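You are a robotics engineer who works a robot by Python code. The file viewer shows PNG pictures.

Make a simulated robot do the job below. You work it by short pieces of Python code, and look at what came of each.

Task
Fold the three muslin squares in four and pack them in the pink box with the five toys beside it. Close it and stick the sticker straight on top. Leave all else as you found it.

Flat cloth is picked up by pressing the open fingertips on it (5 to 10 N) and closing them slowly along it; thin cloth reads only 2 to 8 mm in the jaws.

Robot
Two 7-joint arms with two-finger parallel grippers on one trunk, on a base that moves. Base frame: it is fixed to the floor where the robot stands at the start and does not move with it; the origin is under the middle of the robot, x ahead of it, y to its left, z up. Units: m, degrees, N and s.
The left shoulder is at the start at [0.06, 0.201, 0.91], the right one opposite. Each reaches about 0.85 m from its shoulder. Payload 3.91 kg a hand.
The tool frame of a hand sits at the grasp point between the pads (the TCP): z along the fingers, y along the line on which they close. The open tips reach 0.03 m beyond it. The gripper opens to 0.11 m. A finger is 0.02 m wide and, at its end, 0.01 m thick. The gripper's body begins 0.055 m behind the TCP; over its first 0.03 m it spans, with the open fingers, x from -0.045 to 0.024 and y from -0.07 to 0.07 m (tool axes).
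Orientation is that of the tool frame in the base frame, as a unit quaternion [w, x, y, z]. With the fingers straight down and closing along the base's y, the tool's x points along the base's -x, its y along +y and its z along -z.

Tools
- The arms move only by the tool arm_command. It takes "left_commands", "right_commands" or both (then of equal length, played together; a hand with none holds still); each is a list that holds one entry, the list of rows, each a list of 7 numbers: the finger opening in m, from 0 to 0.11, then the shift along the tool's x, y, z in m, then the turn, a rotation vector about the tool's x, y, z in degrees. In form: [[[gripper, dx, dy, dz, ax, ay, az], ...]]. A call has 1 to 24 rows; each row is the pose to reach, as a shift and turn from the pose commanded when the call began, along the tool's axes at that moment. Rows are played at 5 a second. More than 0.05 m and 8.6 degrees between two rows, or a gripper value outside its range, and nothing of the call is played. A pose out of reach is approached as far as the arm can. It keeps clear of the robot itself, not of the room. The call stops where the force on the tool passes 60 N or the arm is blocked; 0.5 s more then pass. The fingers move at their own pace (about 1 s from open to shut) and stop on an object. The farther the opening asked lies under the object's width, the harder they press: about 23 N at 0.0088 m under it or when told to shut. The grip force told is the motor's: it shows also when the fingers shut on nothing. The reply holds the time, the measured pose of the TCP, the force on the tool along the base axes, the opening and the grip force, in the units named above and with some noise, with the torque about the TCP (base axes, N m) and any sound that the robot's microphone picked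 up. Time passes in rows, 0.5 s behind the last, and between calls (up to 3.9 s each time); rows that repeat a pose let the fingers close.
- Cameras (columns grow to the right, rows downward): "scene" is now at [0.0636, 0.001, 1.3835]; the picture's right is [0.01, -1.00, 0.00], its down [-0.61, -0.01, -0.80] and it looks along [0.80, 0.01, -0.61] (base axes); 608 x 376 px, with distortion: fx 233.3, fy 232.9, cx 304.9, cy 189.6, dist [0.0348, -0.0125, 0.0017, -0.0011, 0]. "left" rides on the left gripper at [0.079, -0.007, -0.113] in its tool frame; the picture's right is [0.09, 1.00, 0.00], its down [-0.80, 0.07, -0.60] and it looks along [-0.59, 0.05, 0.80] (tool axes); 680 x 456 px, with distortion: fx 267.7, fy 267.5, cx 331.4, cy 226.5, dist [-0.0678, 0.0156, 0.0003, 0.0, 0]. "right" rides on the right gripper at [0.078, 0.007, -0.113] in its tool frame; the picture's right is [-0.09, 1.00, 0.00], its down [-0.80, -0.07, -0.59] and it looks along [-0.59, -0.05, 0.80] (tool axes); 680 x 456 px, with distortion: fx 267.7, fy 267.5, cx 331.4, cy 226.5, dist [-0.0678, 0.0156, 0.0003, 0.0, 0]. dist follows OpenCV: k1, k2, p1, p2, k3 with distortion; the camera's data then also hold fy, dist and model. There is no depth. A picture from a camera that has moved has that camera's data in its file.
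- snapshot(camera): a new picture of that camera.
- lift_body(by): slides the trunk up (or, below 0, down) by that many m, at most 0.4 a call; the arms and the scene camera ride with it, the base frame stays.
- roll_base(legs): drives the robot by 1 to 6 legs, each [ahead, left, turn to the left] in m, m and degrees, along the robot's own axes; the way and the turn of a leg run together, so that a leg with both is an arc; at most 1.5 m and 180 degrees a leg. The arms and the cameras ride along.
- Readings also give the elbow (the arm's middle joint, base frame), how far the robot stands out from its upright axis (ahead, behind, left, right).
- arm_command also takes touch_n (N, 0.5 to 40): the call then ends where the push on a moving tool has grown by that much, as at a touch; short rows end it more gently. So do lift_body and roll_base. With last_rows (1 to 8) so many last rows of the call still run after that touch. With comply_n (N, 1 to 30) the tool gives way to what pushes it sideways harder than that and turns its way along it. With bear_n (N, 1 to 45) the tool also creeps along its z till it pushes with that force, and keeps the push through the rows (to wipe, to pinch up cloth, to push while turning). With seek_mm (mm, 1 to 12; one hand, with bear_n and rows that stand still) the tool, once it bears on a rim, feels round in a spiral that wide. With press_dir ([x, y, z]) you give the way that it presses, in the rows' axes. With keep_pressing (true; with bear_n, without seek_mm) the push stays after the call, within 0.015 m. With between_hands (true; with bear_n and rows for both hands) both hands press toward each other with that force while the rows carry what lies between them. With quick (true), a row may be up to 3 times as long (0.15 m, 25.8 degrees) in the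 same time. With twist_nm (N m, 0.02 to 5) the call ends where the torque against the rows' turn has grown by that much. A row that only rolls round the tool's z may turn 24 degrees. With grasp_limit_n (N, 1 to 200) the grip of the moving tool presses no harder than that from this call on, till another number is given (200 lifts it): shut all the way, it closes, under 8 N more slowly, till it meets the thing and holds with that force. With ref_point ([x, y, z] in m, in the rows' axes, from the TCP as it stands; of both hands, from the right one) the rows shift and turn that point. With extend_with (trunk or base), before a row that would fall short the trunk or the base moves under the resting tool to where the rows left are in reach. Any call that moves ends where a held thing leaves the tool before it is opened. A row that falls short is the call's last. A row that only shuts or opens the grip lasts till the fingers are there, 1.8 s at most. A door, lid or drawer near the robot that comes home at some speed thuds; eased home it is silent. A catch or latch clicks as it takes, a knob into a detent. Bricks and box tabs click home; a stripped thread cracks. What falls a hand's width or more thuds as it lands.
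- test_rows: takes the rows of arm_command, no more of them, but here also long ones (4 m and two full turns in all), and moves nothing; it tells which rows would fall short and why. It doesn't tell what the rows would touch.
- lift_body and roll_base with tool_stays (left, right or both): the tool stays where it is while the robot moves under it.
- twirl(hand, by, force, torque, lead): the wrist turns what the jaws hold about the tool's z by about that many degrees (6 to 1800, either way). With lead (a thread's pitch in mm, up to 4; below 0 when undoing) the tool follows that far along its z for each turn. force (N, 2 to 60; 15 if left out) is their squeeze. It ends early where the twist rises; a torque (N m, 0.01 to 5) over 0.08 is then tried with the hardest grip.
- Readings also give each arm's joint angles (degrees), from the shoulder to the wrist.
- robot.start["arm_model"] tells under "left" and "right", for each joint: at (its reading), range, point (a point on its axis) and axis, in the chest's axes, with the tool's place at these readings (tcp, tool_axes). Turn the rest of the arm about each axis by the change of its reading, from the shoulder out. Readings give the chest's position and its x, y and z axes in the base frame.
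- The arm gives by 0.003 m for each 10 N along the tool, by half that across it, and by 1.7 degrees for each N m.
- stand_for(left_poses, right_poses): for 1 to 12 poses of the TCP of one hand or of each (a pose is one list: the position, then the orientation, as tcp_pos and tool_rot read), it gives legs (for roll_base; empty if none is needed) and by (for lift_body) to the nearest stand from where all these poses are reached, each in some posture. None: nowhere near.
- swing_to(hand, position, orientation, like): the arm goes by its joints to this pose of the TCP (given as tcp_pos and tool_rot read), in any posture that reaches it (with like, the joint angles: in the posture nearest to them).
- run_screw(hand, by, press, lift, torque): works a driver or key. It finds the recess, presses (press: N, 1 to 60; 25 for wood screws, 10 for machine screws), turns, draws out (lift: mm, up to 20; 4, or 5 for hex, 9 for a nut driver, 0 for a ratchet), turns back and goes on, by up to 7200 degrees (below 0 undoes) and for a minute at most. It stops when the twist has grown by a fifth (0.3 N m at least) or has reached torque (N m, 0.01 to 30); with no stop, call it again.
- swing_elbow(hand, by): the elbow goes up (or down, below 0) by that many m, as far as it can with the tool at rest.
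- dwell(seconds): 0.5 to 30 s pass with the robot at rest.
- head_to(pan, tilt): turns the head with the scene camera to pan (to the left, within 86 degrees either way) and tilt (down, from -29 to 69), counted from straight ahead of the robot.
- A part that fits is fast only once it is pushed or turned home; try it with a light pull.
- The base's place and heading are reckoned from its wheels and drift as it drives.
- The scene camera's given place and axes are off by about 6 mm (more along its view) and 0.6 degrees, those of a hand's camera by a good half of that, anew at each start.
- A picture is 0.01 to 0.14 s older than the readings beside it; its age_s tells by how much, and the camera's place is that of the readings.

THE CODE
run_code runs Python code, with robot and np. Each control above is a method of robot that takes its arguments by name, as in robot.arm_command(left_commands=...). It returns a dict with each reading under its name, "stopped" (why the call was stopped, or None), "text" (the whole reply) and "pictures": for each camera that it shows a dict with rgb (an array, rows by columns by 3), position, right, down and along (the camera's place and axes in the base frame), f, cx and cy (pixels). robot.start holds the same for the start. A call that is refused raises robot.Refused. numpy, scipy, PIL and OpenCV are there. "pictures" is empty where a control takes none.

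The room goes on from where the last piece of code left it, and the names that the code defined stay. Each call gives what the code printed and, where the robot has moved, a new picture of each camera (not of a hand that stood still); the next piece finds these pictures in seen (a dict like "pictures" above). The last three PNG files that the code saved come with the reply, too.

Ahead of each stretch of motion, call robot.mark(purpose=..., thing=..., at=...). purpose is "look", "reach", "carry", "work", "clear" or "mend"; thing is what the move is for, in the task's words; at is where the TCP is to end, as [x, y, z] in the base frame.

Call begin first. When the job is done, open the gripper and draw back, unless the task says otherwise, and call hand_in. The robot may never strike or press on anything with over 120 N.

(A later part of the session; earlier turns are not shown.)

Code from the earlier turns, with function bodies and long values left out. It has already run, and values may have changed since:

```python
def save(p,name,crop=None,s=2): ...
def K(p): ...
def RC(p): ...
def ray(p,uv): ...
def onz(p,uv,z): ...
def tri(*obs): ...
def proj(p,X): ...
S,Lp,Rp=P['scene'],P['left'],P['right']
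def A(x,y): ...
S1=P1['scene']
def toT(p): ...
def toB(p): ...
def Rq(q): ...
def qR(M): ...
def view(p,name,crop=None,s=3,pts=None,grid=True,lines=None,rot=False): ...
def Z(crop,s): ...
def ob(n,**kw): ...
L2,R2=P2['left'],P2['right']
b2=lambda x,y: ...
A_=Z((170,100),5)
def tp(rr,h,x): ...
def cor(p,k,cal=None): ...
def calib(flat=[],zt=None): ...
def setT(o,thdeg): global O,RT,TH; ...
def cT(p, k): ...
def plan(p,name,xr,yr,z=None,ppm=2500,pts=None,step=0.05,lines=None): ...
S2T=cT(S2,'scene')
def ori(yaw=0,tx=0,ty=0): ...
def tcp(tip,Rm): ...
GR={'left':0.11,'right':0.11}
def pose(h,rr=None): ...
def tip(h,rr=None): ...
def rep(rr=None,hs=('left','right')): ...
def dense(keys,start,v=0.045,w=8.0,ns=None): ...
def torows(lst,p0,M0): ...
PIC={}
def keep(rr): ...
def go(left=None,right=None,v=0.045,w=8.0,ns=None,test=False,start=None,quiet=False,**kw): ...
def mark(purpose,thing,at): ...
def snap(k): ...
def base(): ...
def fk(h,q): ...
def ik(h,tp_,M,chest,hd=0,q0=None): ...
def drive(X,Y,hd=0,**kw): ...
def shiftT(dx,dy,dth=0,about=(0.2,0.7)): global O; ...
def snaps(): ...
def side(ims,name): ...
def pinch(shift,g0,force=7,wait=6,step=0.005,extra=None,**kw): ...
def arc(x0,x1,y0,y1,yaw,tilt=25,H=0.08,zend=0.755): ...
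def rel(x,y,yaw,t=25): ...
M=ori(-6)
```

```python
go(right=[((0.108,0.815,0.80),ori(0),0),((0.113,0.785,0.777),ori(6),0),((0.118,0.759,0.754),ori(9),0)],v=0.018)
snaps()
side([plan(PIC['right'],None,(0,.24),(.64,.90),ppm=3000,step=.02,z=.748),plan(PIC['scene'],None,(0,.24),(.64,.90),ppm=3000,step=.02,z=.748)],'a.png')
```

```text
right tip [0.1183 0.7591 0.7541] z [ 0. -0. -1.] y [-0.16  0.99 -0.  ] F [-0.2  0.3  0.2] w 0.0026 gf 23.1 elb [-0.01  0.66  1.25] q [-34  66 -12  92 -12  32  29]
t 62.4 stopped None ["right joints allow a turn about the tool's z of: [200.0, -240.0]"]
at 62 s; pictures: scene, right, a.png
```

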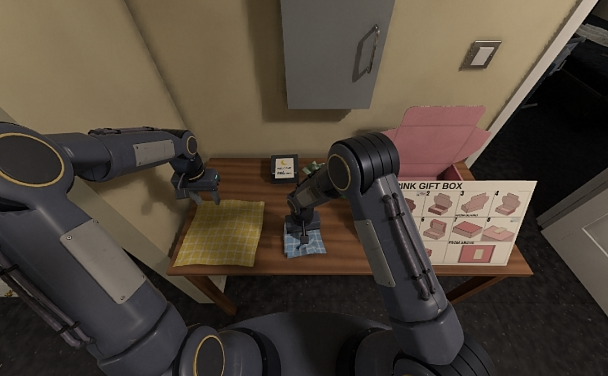

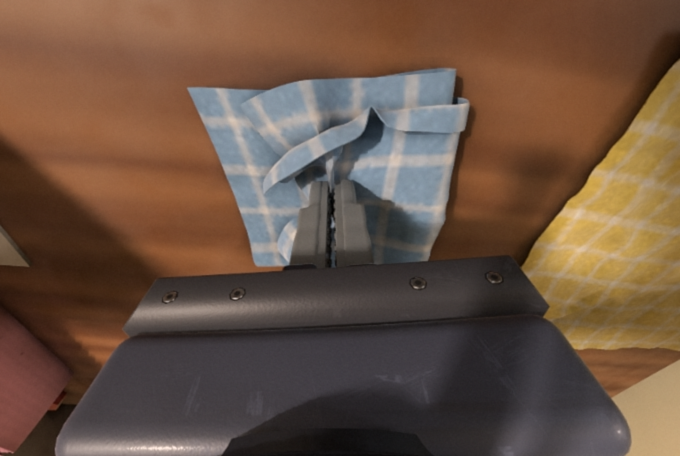

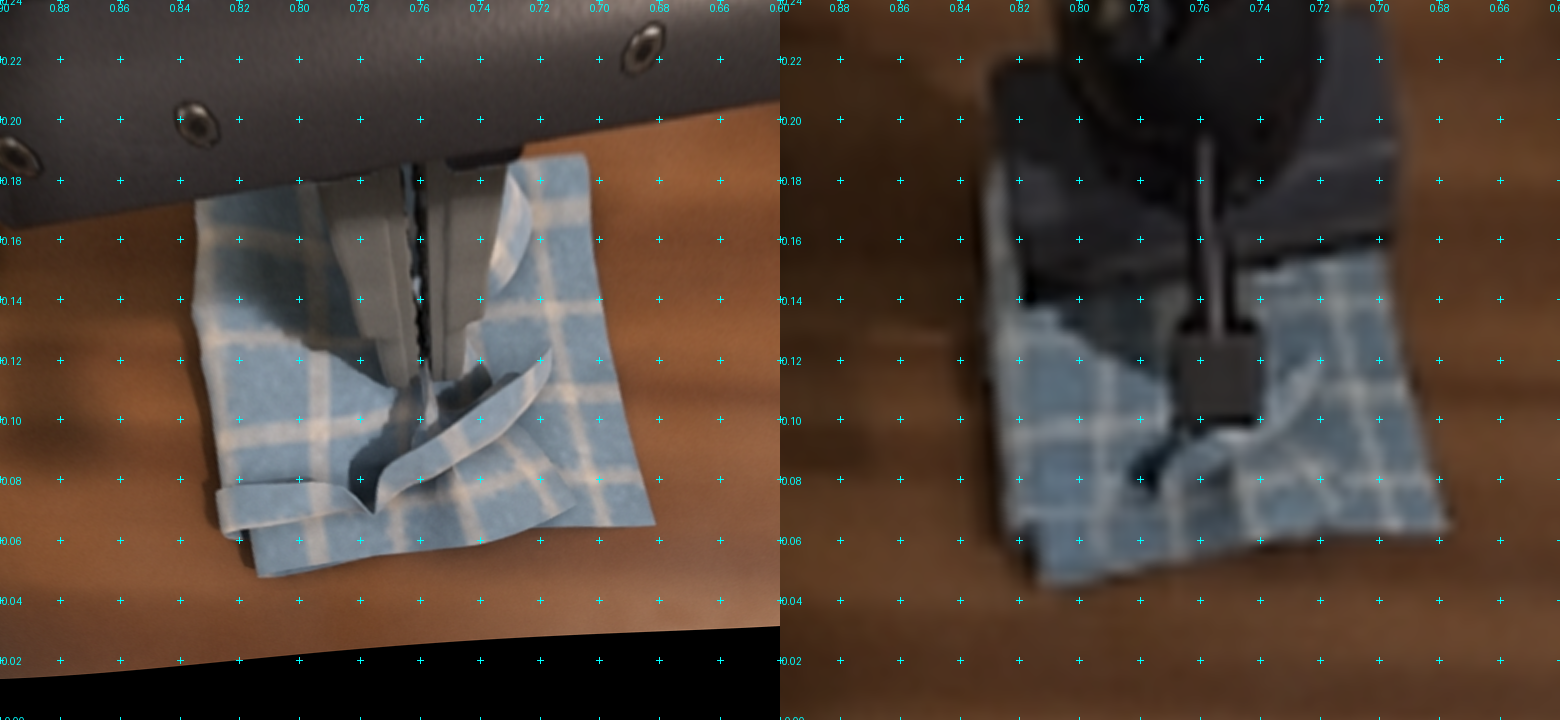

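```python
def spread(h,g1,shift,force=3,wait=5,step=0.006):
    p,M=pose(h); rows=[]
    gs=[0]*wait+list(np.arange(0.008,g1,step))+[g1,g1]
    for g in gs: rows.append([float(g),*map(float,M.T@(np.array(shift)*g/g1)),0,0,0])
    rr=keep(robot.arm_command(**{h+'_commands':[rows]},bear_n=force)); GR[h]=g1; rep(rr,[h]); return rr
mark("clear","blue muslin square, spread the pleat and let go",(0.12,0.74,0.84))
spread('right',0.04,(0.003,-0.019,0))
t=tip('right')
go(right=[((t[0],t[1],0.765),ori(9),0.042),((t[0]+.005,t[1]+0.01,0.82),ori(9),0.045)],v=0.03)
snaps()
side([plan(PIC['right'],None,(0,.24),(.64,.90),ppm=3000,step=.02,z=.748),plan(PIC['scene'],None,(0,.24),(.64,.90),ppm=3000,step=.02,z=.748)],'a.png')
```

```text
right tip [0.1219 0.7397 0.744 ] z [-0.  0. -1.] y [-0.16  0.99  0.  ] F [-0.5  0.4  0.7] w 0.0384 gf 0.4 elb [-0.01  0.65  1.25] q [-31  67 -13  93 -13  30  27]
t 65.2 stopped None ["right joints allow a turn about the tool's z of: [200.0, -240.0]"]
right tip [0.1258 0.7502 0.8199] z [-0. -0. -1.] y [-0.16  0.99 -0.  ] F [0.1 0.2 0.2] w 0.0454 gf 0.0 elb [-0.04  0.63  1.3 ] q [-34  58 -12  93 -12  40  27]
t 66.3 stopped None ["right joints allow a turn about the tool's z of: [200.0, -230.0]"]
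at 66 s; pictures: scene, right, a.png
```

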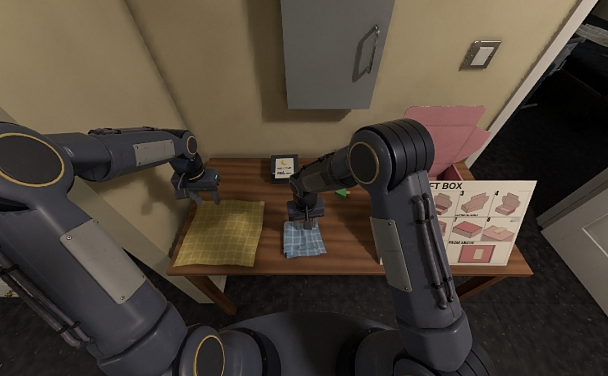

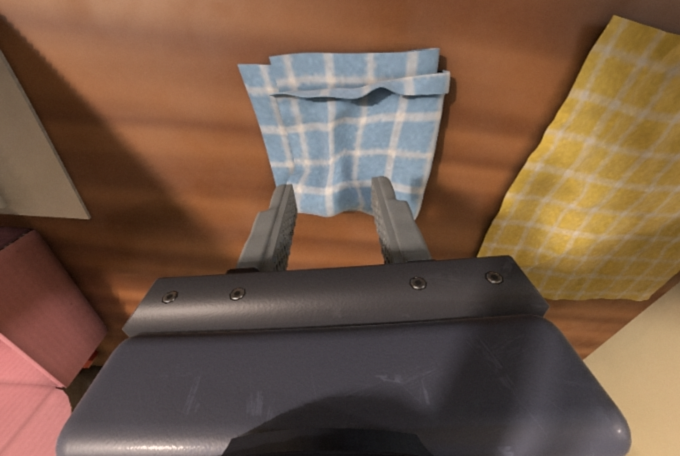

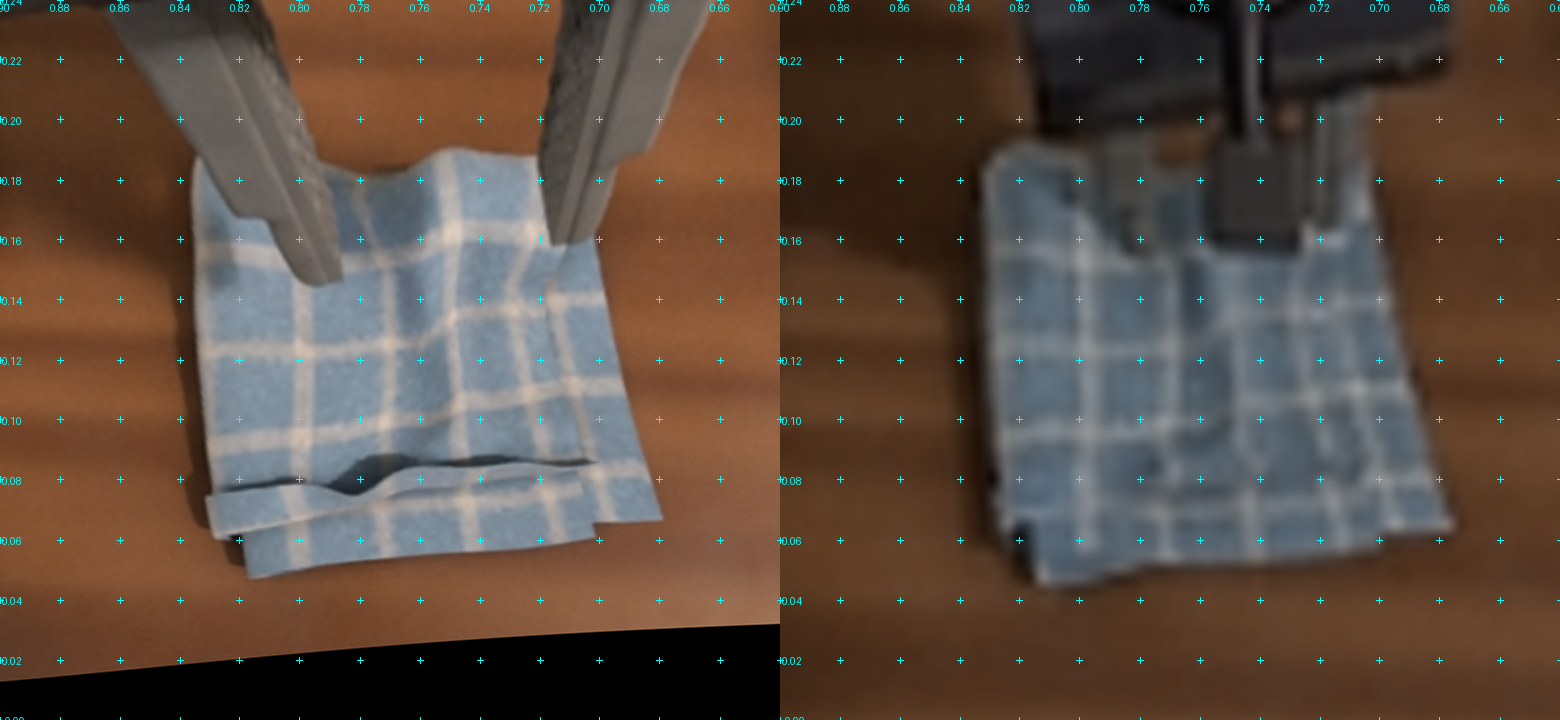

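```python
view(PIC['scene'],'a.png',(355,95,545,275),6);
view(PIC['right'],'b.png',(0,140,200,456),3.5);
# box in the start pictures, in a table frame fitted to them
def cS(p,k):
    q=cor(p,k); return q
S0=cS(S,'scene'); S1c=cS(S1,'scene'); z1=Z((370,150),5)
for n,u0,u1 in [('FRbot',A_(672,785),z1(478,868)),('FRtop',A_(672,695),z1(555,822)),('BRtop',A_(922,603),z1(997,1060)),('BLtop',A_(720,378),z1(945,587)),('BLin',A_(722,458),z1(858,645)),('tuckL',A_(745,82),None)]:
    if u1: x,e=tri((S0,u0),(S1c,u1)); print(n,toT(x),e, toT(onz(S0,u0,.742)),toT(onz(S1c,u1,.742)),toT(onz(S0,u0,.827)),toT(onz(S1c,u1,.827)))
print(toT(onz(S1c,z1(895,1098),.742)),toT(onz(S1c,z1(12,835),.742)),toT(onz(S0,A_(362,1172),.742)),toT(onz(S0,A_(1135,775),.742)))
```

```text
FRbot [0.2494 0.1525 0.7216] [0.0003, 0.0003] [0.2437 0.1392 0.742 ] [0.2421 0.1409 0.742 ] [0.2182 0.0828 0.827 ] [0.2127 0.0934 0.827 ]
FRtop [0.2474 0.1481 0.8178] [0.0009, 0.0009] [0.2747 0.207  0.742 ] [0.2759 0.1952 0.742 ] [0.2452 0.1416 0.827 ] [0.2429 0.1418 0.827 ]
BRtop [0.4352 0.1496 0.8189] [0.0022, 0.0022] [0.4845 0.2084 0.742 ] [0.4885 0.1987 0.742 ] [0.427  0.1427 0.827 ] [0.4325 0.1449 0.827 ]
BLtop [0.4149 0.4182 0.8389] [0.0007, 0.0007] [0.4807 0.5444 0.742 ] [0.4764 0.5186 0.742 ] [0.4237 0.434  0.827 ] [0.4217 0.4303 0.827 ]
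BLin [0.433  0.4442 0.7309] [0.0001, 0.0001] [0.4264 0.4318 0.742 ] [0.4267 0.434  0.742 ] [0.3767 0.3364 0.827 ] [0.3774 0.3548 0.827 ]
[0.4422 0.1473 0.742 ] [ 0.0084 -0.0012  0.742 ] [ 0.0119 -0.0003  0.742 ] [0.5211 0.0199 0.742 ]
at 66 s; pictures: a.png, b.png
```

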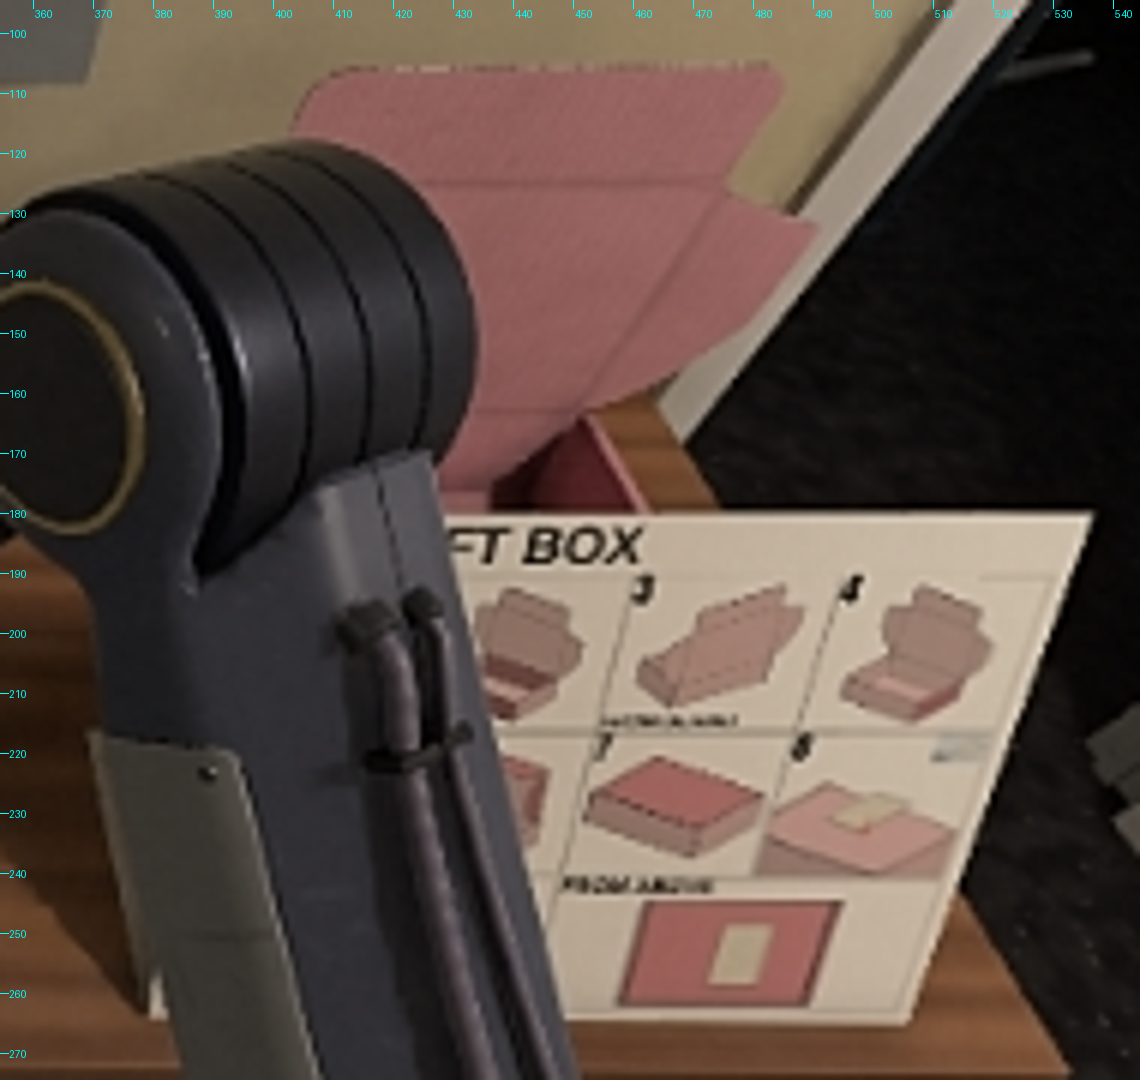

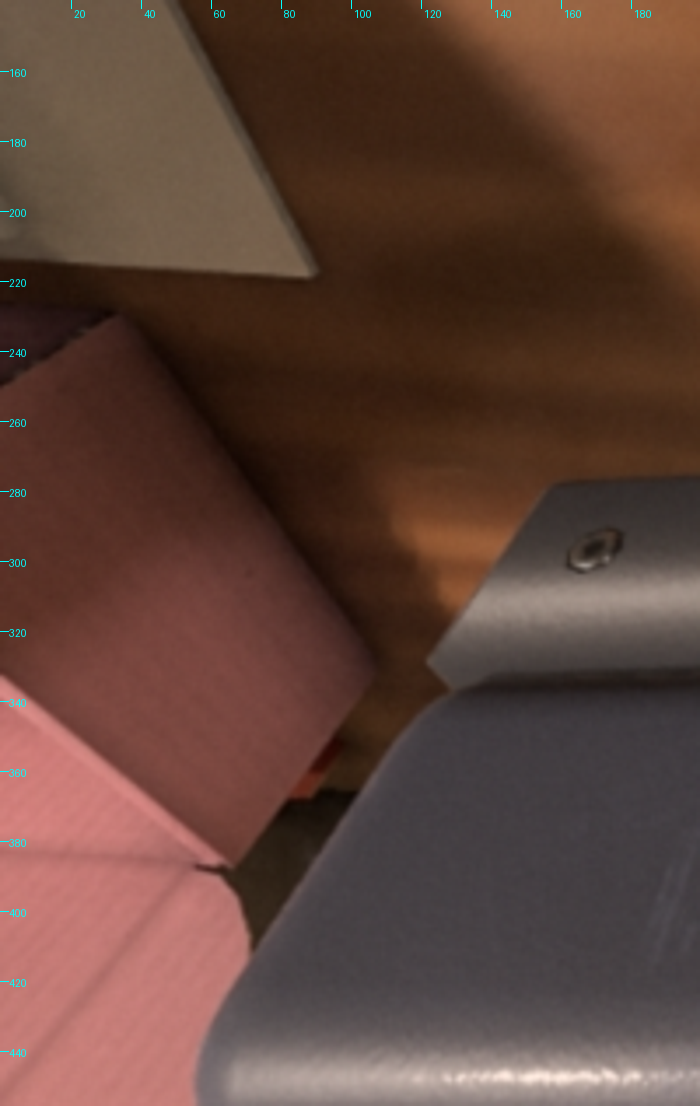

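```python
view(PIC['left'],'a.png',(380,0,680,280),4);
def hline(p,uvs):
    out=[]
    for uv in uvs:
        o,d=ray(p,uv); out.append((o[:2],d[:2]/np.linalg.norm(d[:2])))
    return out
def meet(ls):
    A=np.zeros((2,2));b=np.zeros(2)
    for o,d in ls: M=np.eye(2)-np.outer(d,d);A+=M;b+=M@o
    return np.linalg.solve(A,b)
L2T=cT(L2,'left')
ls=hline(PIC['left'],[(500,67),(676,100)])+hline(L2T,[(561,158),(679,222)])+hline(S2T,[(146,234),(60,160)])
for l in ls: print(l)
print(meet(ls))
print('cab',tri((S2T,(252.5,92.5)),(PIC['scene'],(287.5,108.5))),tri((S2T,(329,91.5)),(PIC['scene'],(368,108.5))))
view(L2,'b.png',(480,100,680,280),5);
```

```text
(array([0.0741, 1.0451]), array([0.0606, 0.9982]))
(array([0.0741, 1.0451]), array([0.0483, 0.9988]))
(array([-0.0981,  0.7646]), array([0.3327, 0.943 ]))
(array([-0.0981,  0.7646]), array([0.3284, 0.9445]))
(array([-0.3981,  0.6299]), array([0.6056, 0.7958]))
(array([-0.3981,  0.6299]), array([0.5994, 0.8005]))
[0.0841 1.2722]
cab (array([0.4655, 0.8111, 1.0597]), [0.0002, 0.0002]) (array([0.5102, 0.5116, 1.033 ]), [0.0024, 0.0024])
at 66 s; pictures: a.png, b.png
```

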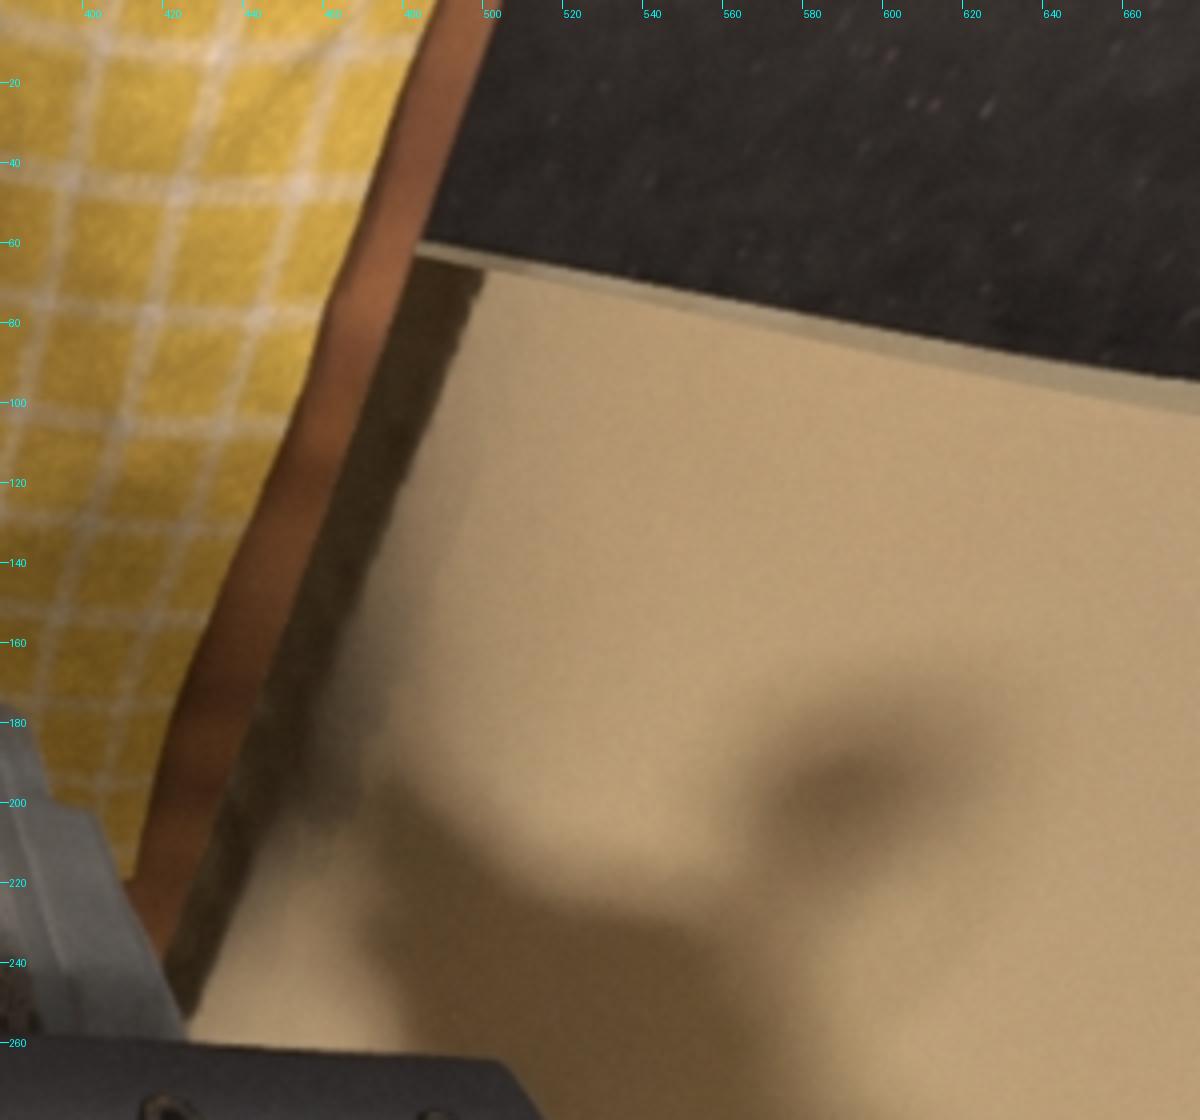

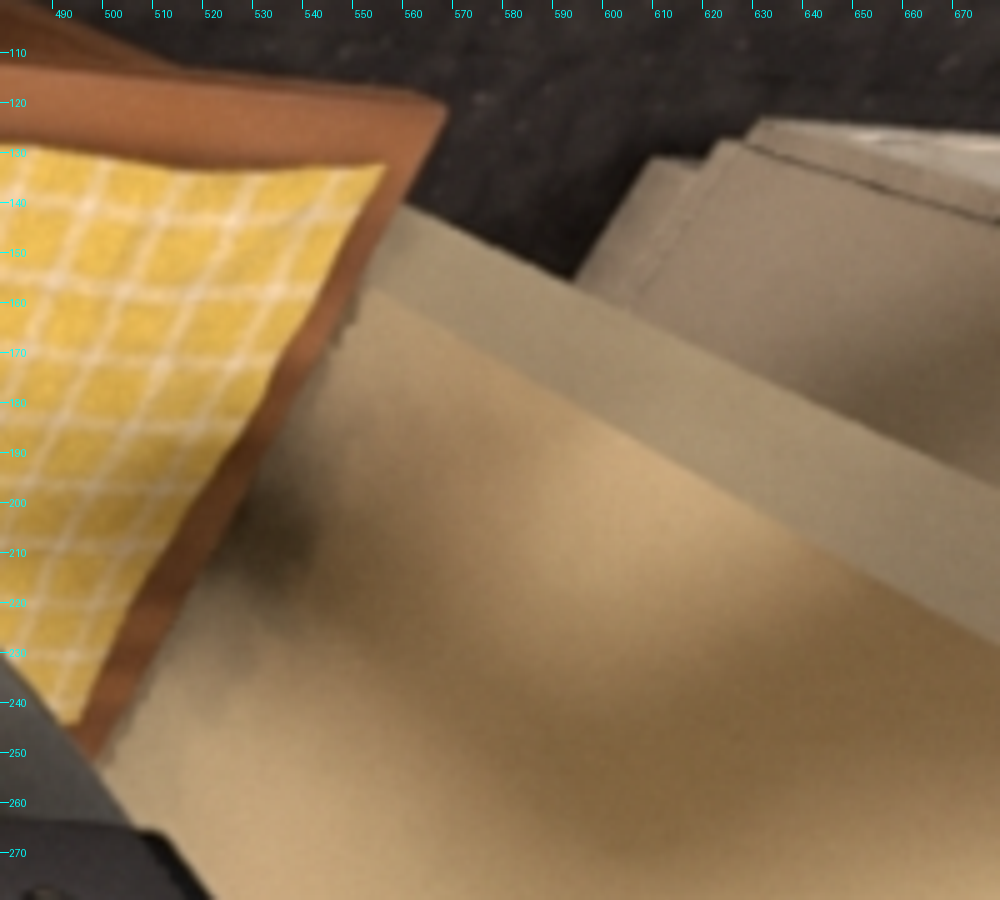

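```python
L=[((0.09,1.13,0.87),ori(45),0.04),((0.052,1.174,0.79),ori(90),0.034),((0.051,1.175,0.753),ori(90),0.034)]
Rr=[((0.085,0.86,0.83),ori(50),0.04),((0.05,0.945,0.79),ori(90),0.034),((0.049,0.947,0.753),ori(90),0.034)]
go(L,Rr,test=True)
mark("reach","yellow muslin square, near corners",(0.05,1.06,0.783))
go(L,Rr,ns=[0,0,3])
snaps()
side([plan(PIC['left'],None,(-.02,.14),(1.08,1.24),ppm=4000,step=.02),plan(PIC['right'],None,(-.02,.14),(.86,1.02),ppm=4000,step=.02)],'a.png')
```

```text
13 rows: every row is in reach
left tip [0.0496 1.1751 0.7527] z [-0.  0. -1.] y [-1.  0.  0.] F [0.  0.1 0. ] w 0.0334 gf 0.1 elb [-0.06  1.11  1.28] q [ 23  42 -19 104  -9  23  62]
right tip [0.0504 0.9469 0.7517] z [ 0.   -0.01 -1.  ] y [-1.  0. -0.] F [-0.1 -0.   0.2] w 0.0355 gf 0.0 elb [-0.03  0.74  1.2 ] q [-43  80   8  74 -31  46 -19]
t 69.8 stopped None ["left joints allow a turn about the tool's z of: [280.0, -170.0]", "right joints allow a turn about the tool's z of: [240.0, -170.0]"]
at 70 s; pictures: scene, right, left, a.png
```

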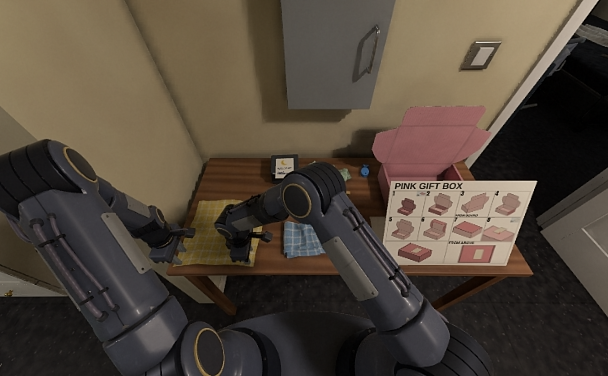

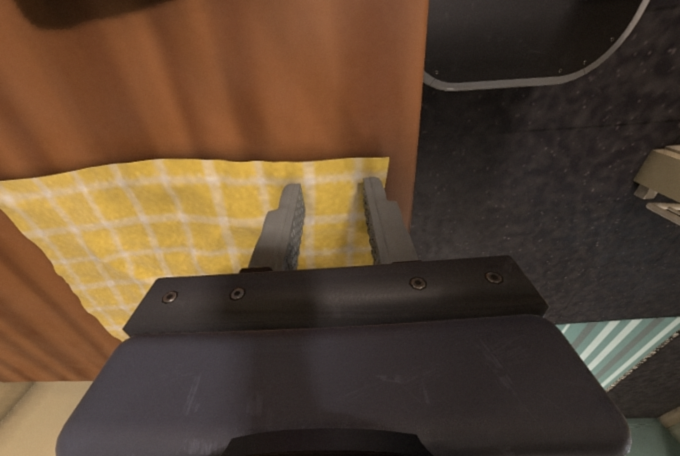

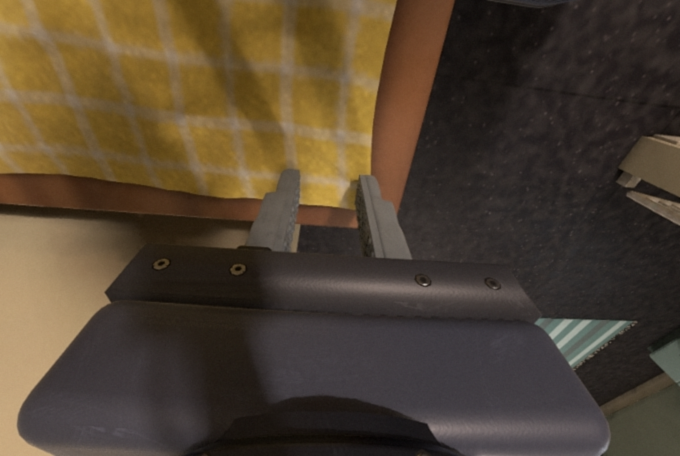

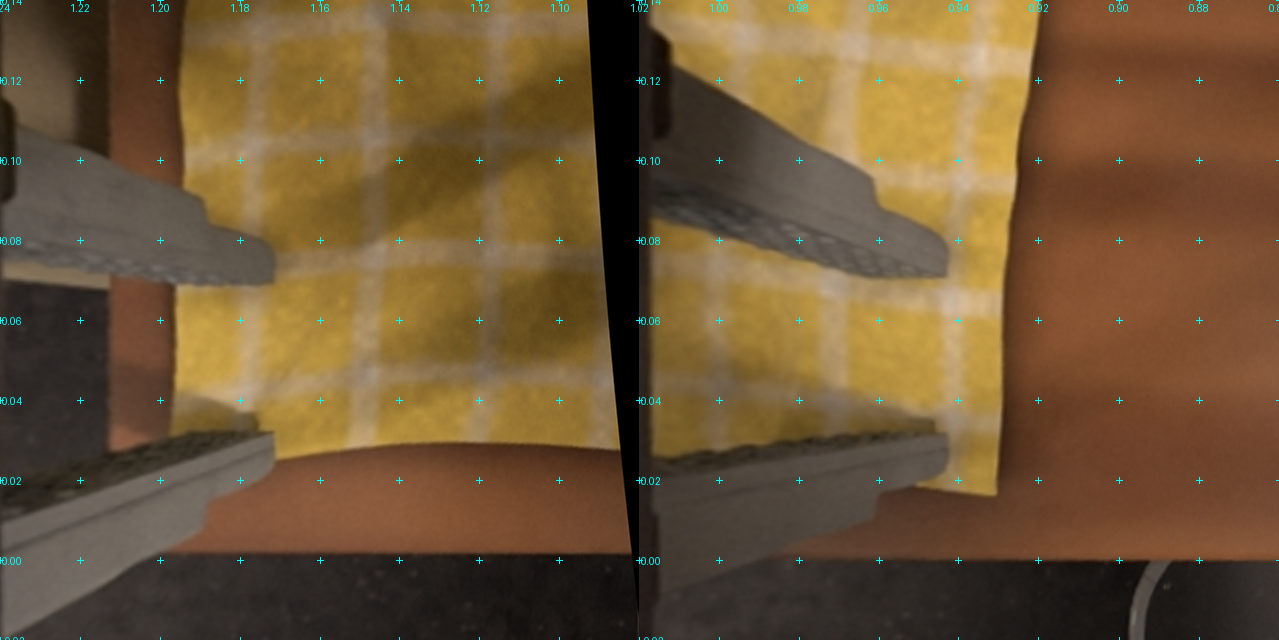

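```python
mark("work","yellow muslin square, pinch the near corners",(0.05,1.06,0.772))
pinch({'left':(0.003,0.001,-0.004),'right':(-0.003,0.002,-0.004)},0.034,force=7,step=0.004)
```

```text
left tip [0.0535 1.175  0.7415] z [-0. -0. -1.] y [-1.  0.  0.] F [-1.  -2.2  8.9] w 0.0077 gf 2.8 elb [-0.05  1.12  1.26] q [ 24  44 -18 103  -8  23  62]
right tip [0.0472 0.9505 0.7415] z [ 0.01  0.   -1.  ] y [-1.    0.   -0.01] F [-0.1  0.8  4.8] w 0.0022 gf 22.7 elb [-0.03  0.74  1.2 ] q [-44  81   7  73 -31  45 -19]
t 78.4 stopped None ["left joints allow a turn about the tool's z of: [280.0, -170.0]", "right joints allow a turn about the tool's z of: [240.0, -170.0]"]
at 78 s; pictures: scene, right, left
```

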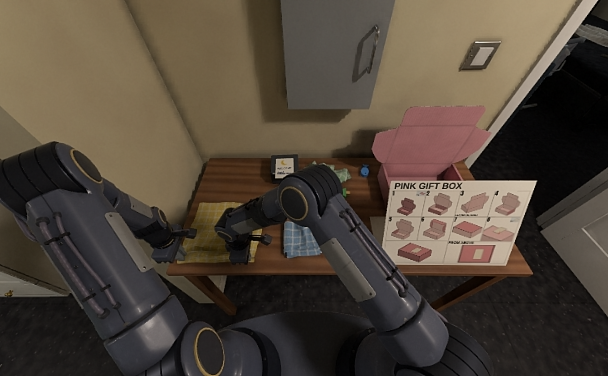

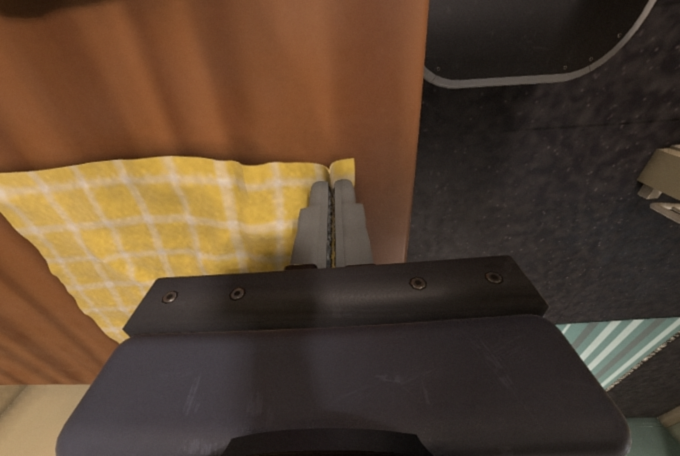

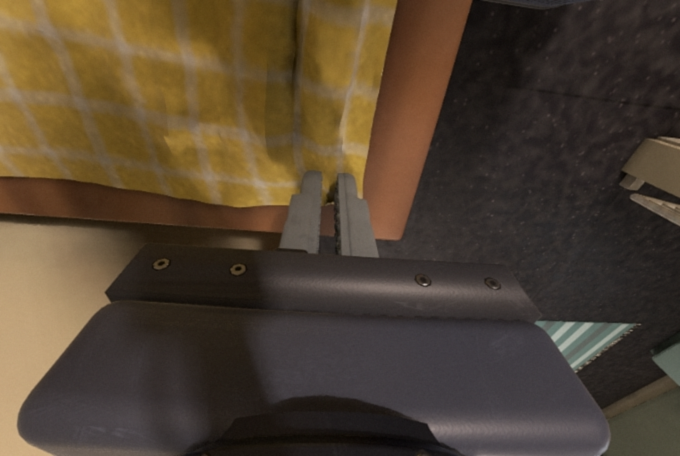

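```python
rr=robot.snapshot(camera='left'); print(rr['text']); PIC['left']=cT(rr['pictures']['left'],'left')
view(PIC['left'],'a.png',(260,120,400,270),6);
```

```text
taken
at 78 s; pictures: a.png
```

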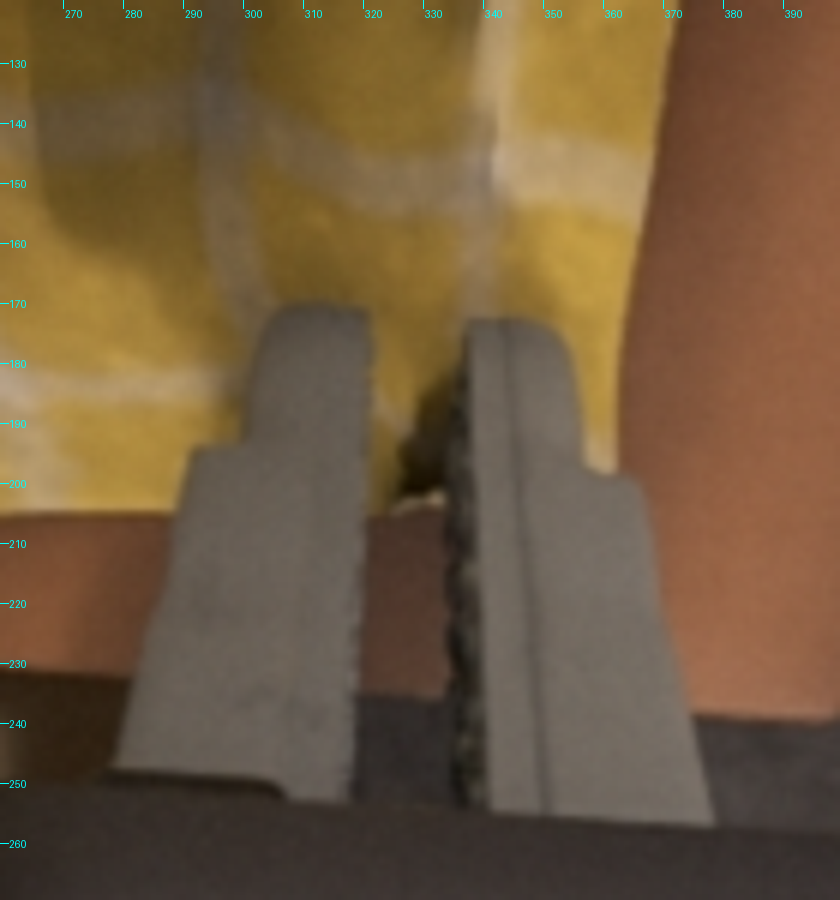

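```python
rep(keep(robot.dwell(seconds=0.6)))
snap('left')
view(PIC['left'],'a.png',(260,120,400,270),6);
```

```text
left tip [0.0535 1.175  0.7415] z [-0. -0. -1.] y [-1.  0.  0.] F [-0.8 -2.2  8.2] w 0.0077 gf 2.5 elb [-0.05  1.12  1.26] q [ 24  44 -18 103  -8  23  62]
right tip [0.0472 0.9505 0.7415] z [ 0.01  0.   -1.  ] y [-1.    0.   -0.01] F [-0.3  0.8  6.1] w 0.0022 gf 23.3 elb [-0.03  0.74  1.2 ] q [-44  81   7  73 -31  45 -19]
t 79.0 stopped None []
at 79 s; pictures: scene, a.png
```

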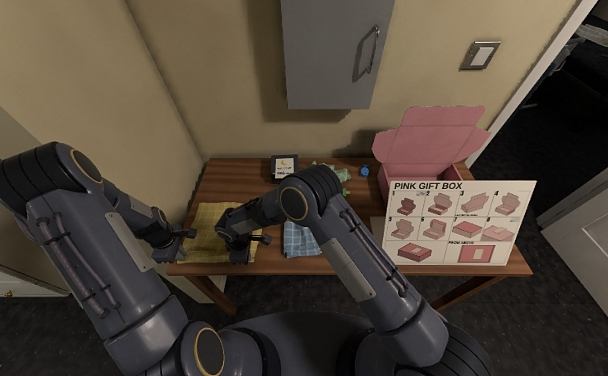

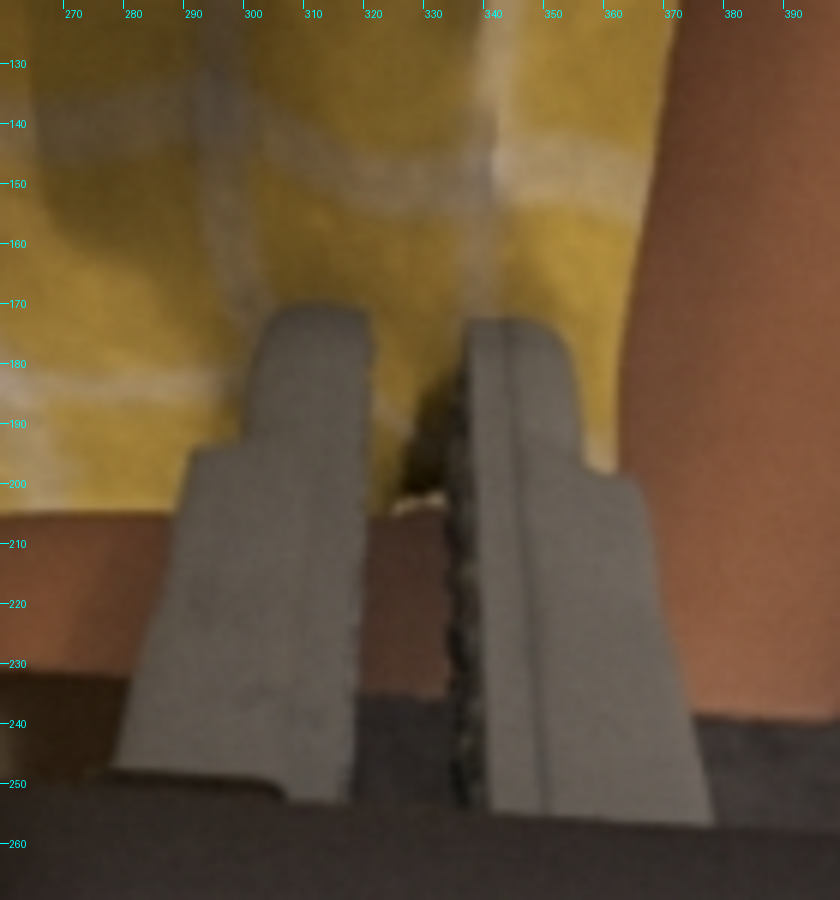

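```python
mark("mend","yellow muslin square, pinch the left corner anew",(0.044,1.176,0.772))
M=ori(90); GR['left']=0.008
go(left=[((0.0535,1.175,0.7425),M,0.030),((0.052,1.175,0.752),M,0.040),((0.045,1.176,0.751),M,0.046)],ns=[3,2,2])
snap('left')
plan(PIC['left'],'a.png',(-.02,.14),(1.08,1.24),ppm=4000,step=.02);
```

```text
left tip [0.0442 1.1772 0.7481] z [-0.  0. -1.] y [-1. -0.  0.] F [ 0.5 -0.1 -0.1] w 0.0461 gf 0.0 elb [-0.06  1.12  1.27] q [ 24  42 -19 105  -9  22  61]
t 81.6 stopped None ["left joints allow a turn about the tool's z of: [280.0, -170.0]"]
at 82 s; pictures: scene, left, a.png
```

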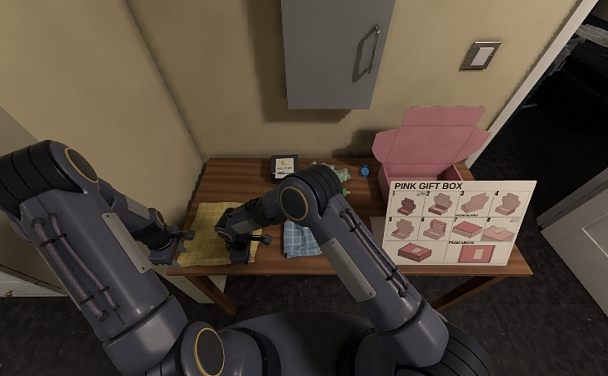

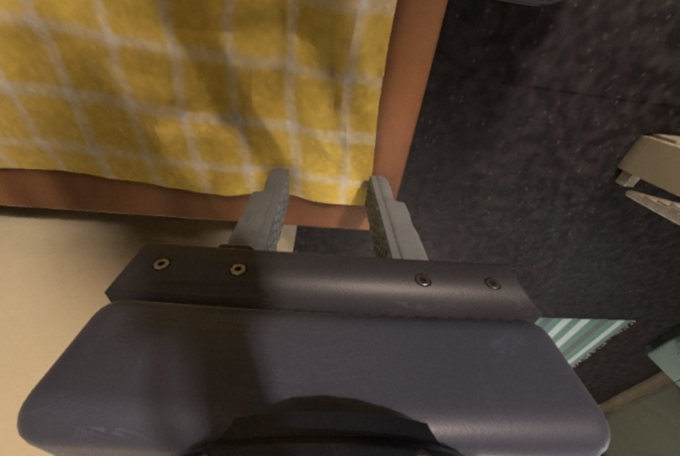

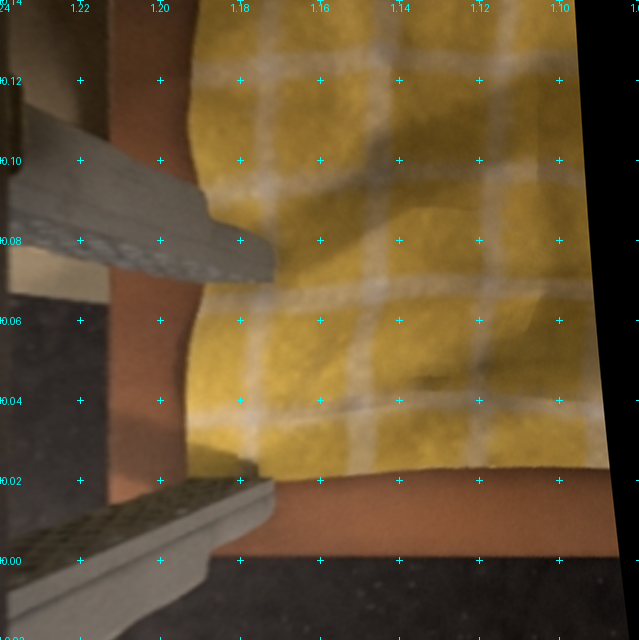

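```python
pinch({'left':(-0.005,-0.004,-0.002)},0.046,force=7,step=0.005)
snap('left')
view(PIC['left'],'a.png',(260,120,400,270),5);
```

```text
left tip [0.0403 1.1724 0.7414] z [ 0.    0.01 -1.  ] y [-1. -0. -0.] F [1.5 0.8 5.5] w 0.0094 gf 20.2 elb [-0.06  1.12  1.27] q [ 23  43 -20 106  -8  20  62]
t 87.1 stopped None ["left joints allow a turn about the tool's z of: [280.0, -170.0]"]
at 87 s; pictures: scene, left, a.png
```

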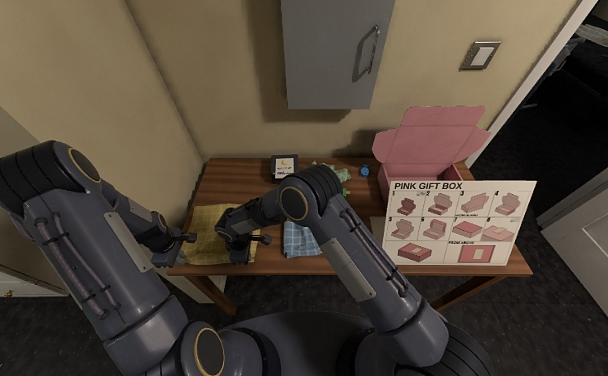

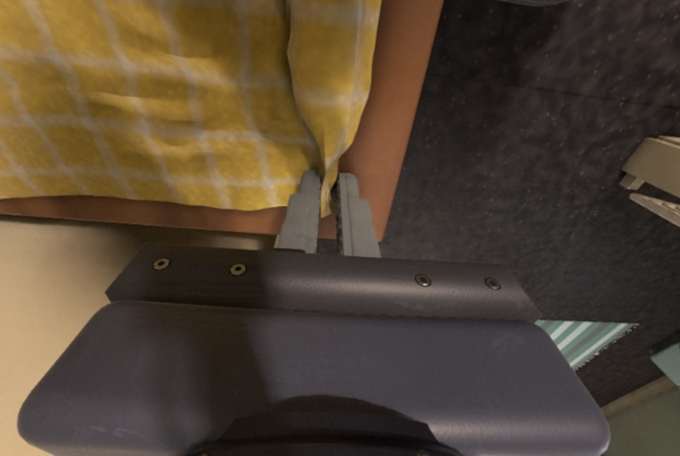

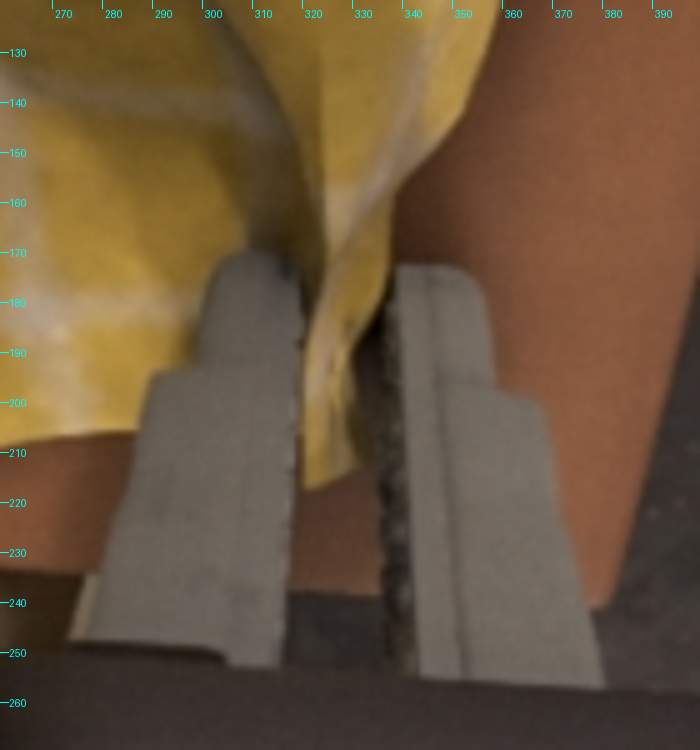

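```python
mark("work","yellow muslin square, first fold",(0.10,1.04,0.785))
M=ori(90)
go([((0.041,1.172,0.747),M,0),((0.045,1.170,0.79),M,0),((0.055,1.162,0.90),M,0),((0.06,1.155,0.985),M,0)],
   [((0.047,0.9505,0.747),M,0),((0.049,0.9485,0.79),M,0),((0.055,0.940,0.90),M,0),((0.06,0.933,0.985),M,0)],v=0.028,ns=[3,3,0,0])
```

```text
left tip [0.0604 1.1558 0.9828] z [-0.01 -0.   -1.  ] y [-1.   -0.    0.01] F [ 0.2 -0.5  0. ] w 0.0091 gf 18.7 elb [-0.19  1.06  1.38] q [  3  13 -24 100 -15  60  70]
right tip [0.0609 0.9327 0.982 ] z [-0.   -0.01 -1.  ] y [-1.   -0.01  0.  ] F [-0.1  1.3  0.3] w 0.0019 gf 23.0 elb [-0.07  0.66  1.31] q [-44  57  14  70 -24  73 -26]
t 90.3 stopped None ["left joints allow a turn about the tool's z of: [250.0, -150.0]", "right joints allow a turn about the tool's z of: [240.0, -160.0]"]
at 91 s; pictures: scene, right, left
```

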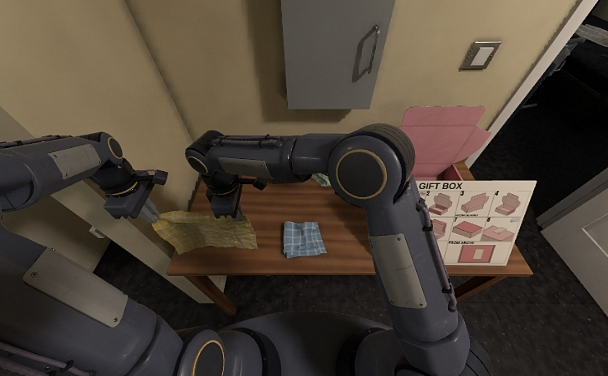

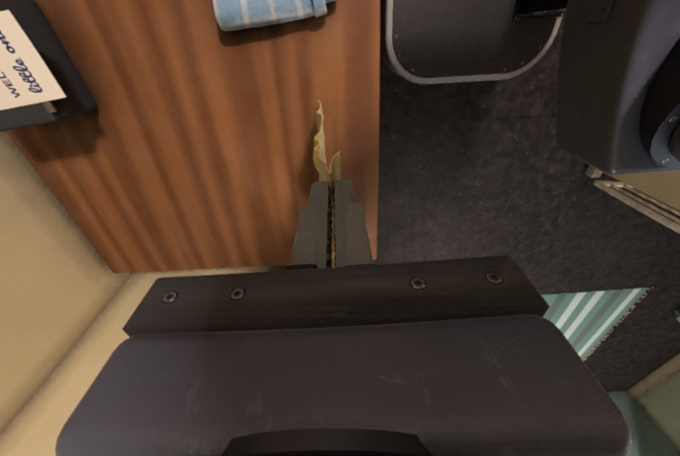

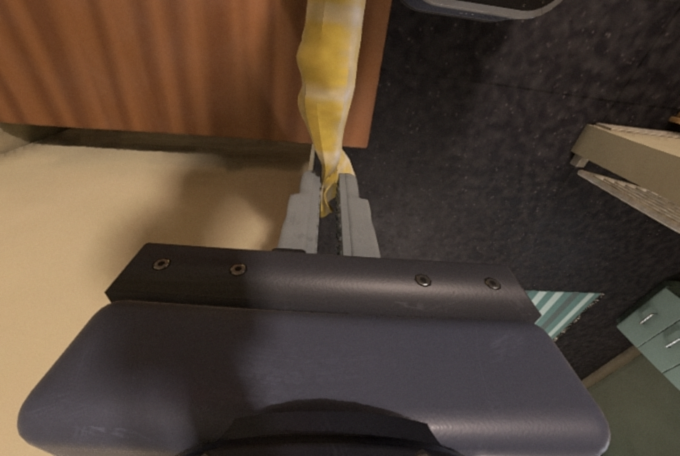

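```python
snaps()
x,e=tri((PIC['right'],(320,101)),(PIC['scene'],(257,248.5))); print(x,e)
view(PIC['scene'],'a.png',(120,180,290,270),7);
```

```text
[0.077  0.9211 0.7519] [0.0013, 0.0013]
at 92 s; pictures: a.png
```

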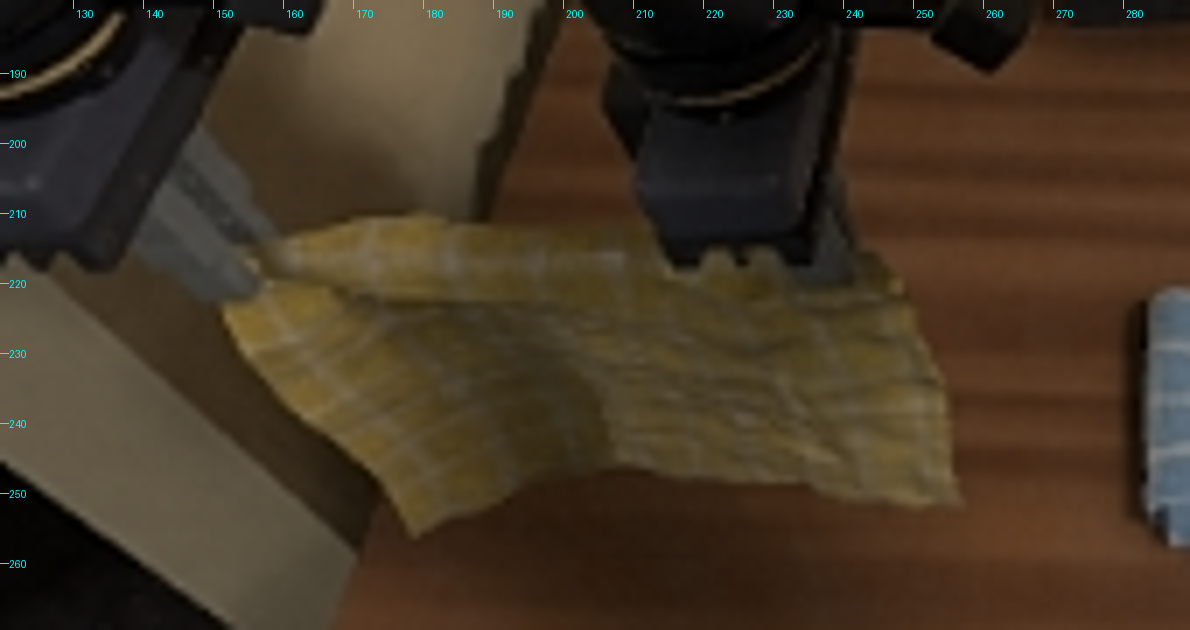

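```python
path=[(0.072,0.970),(0.115,0.943),(0.165,0.892),(0.205,0.845),(0.212,0.828)]
L=[((x,1.148,z),M,0) for x,z in path]; Rr=[((x,0.925,z),M,0) for x,z in path]
go(L,Rr,v=0.02,test=True)
go(L,Rr,v=0.02)
snaps()
side([plan(PIC['left'],None,(0,.26),(1.0,1.22),ppm=3000,step=.02),plan(PIC['right'],None,(0,.26),(.84,1.06),ppm=3000,step=.02)],'a.png')
```

```text
13 rows: every row is in reach
left tip [0.2119 1.1475 0.8277] z [ 0. -0. -1.] y [-1. -0. -0.] F [ 0.1 -0.6 -0.4] w 0.0091 gf 18.5 elb [-0.02  1.07  1.26] q [ 12  49 -18  74  -6  51  71]
right tip [0.2118 0.9246 0.8275] z [-0.  0. -1.] y [-1.  0.  0.] F [-0.5  0.7  0.2] w 0.0019 gf 23.0 elb [0.01 0.7  1.16] q [-33  85  10  38 -28  71 -42]
t 95.6 stopped None ["left joints allow a turn about the tool's z of: [270.0, -130.0]", "right joints allow a turn about the tool's z of: [230.0, -130.0]"]
at 96 s; pictures: scene, right, left, a.png
```

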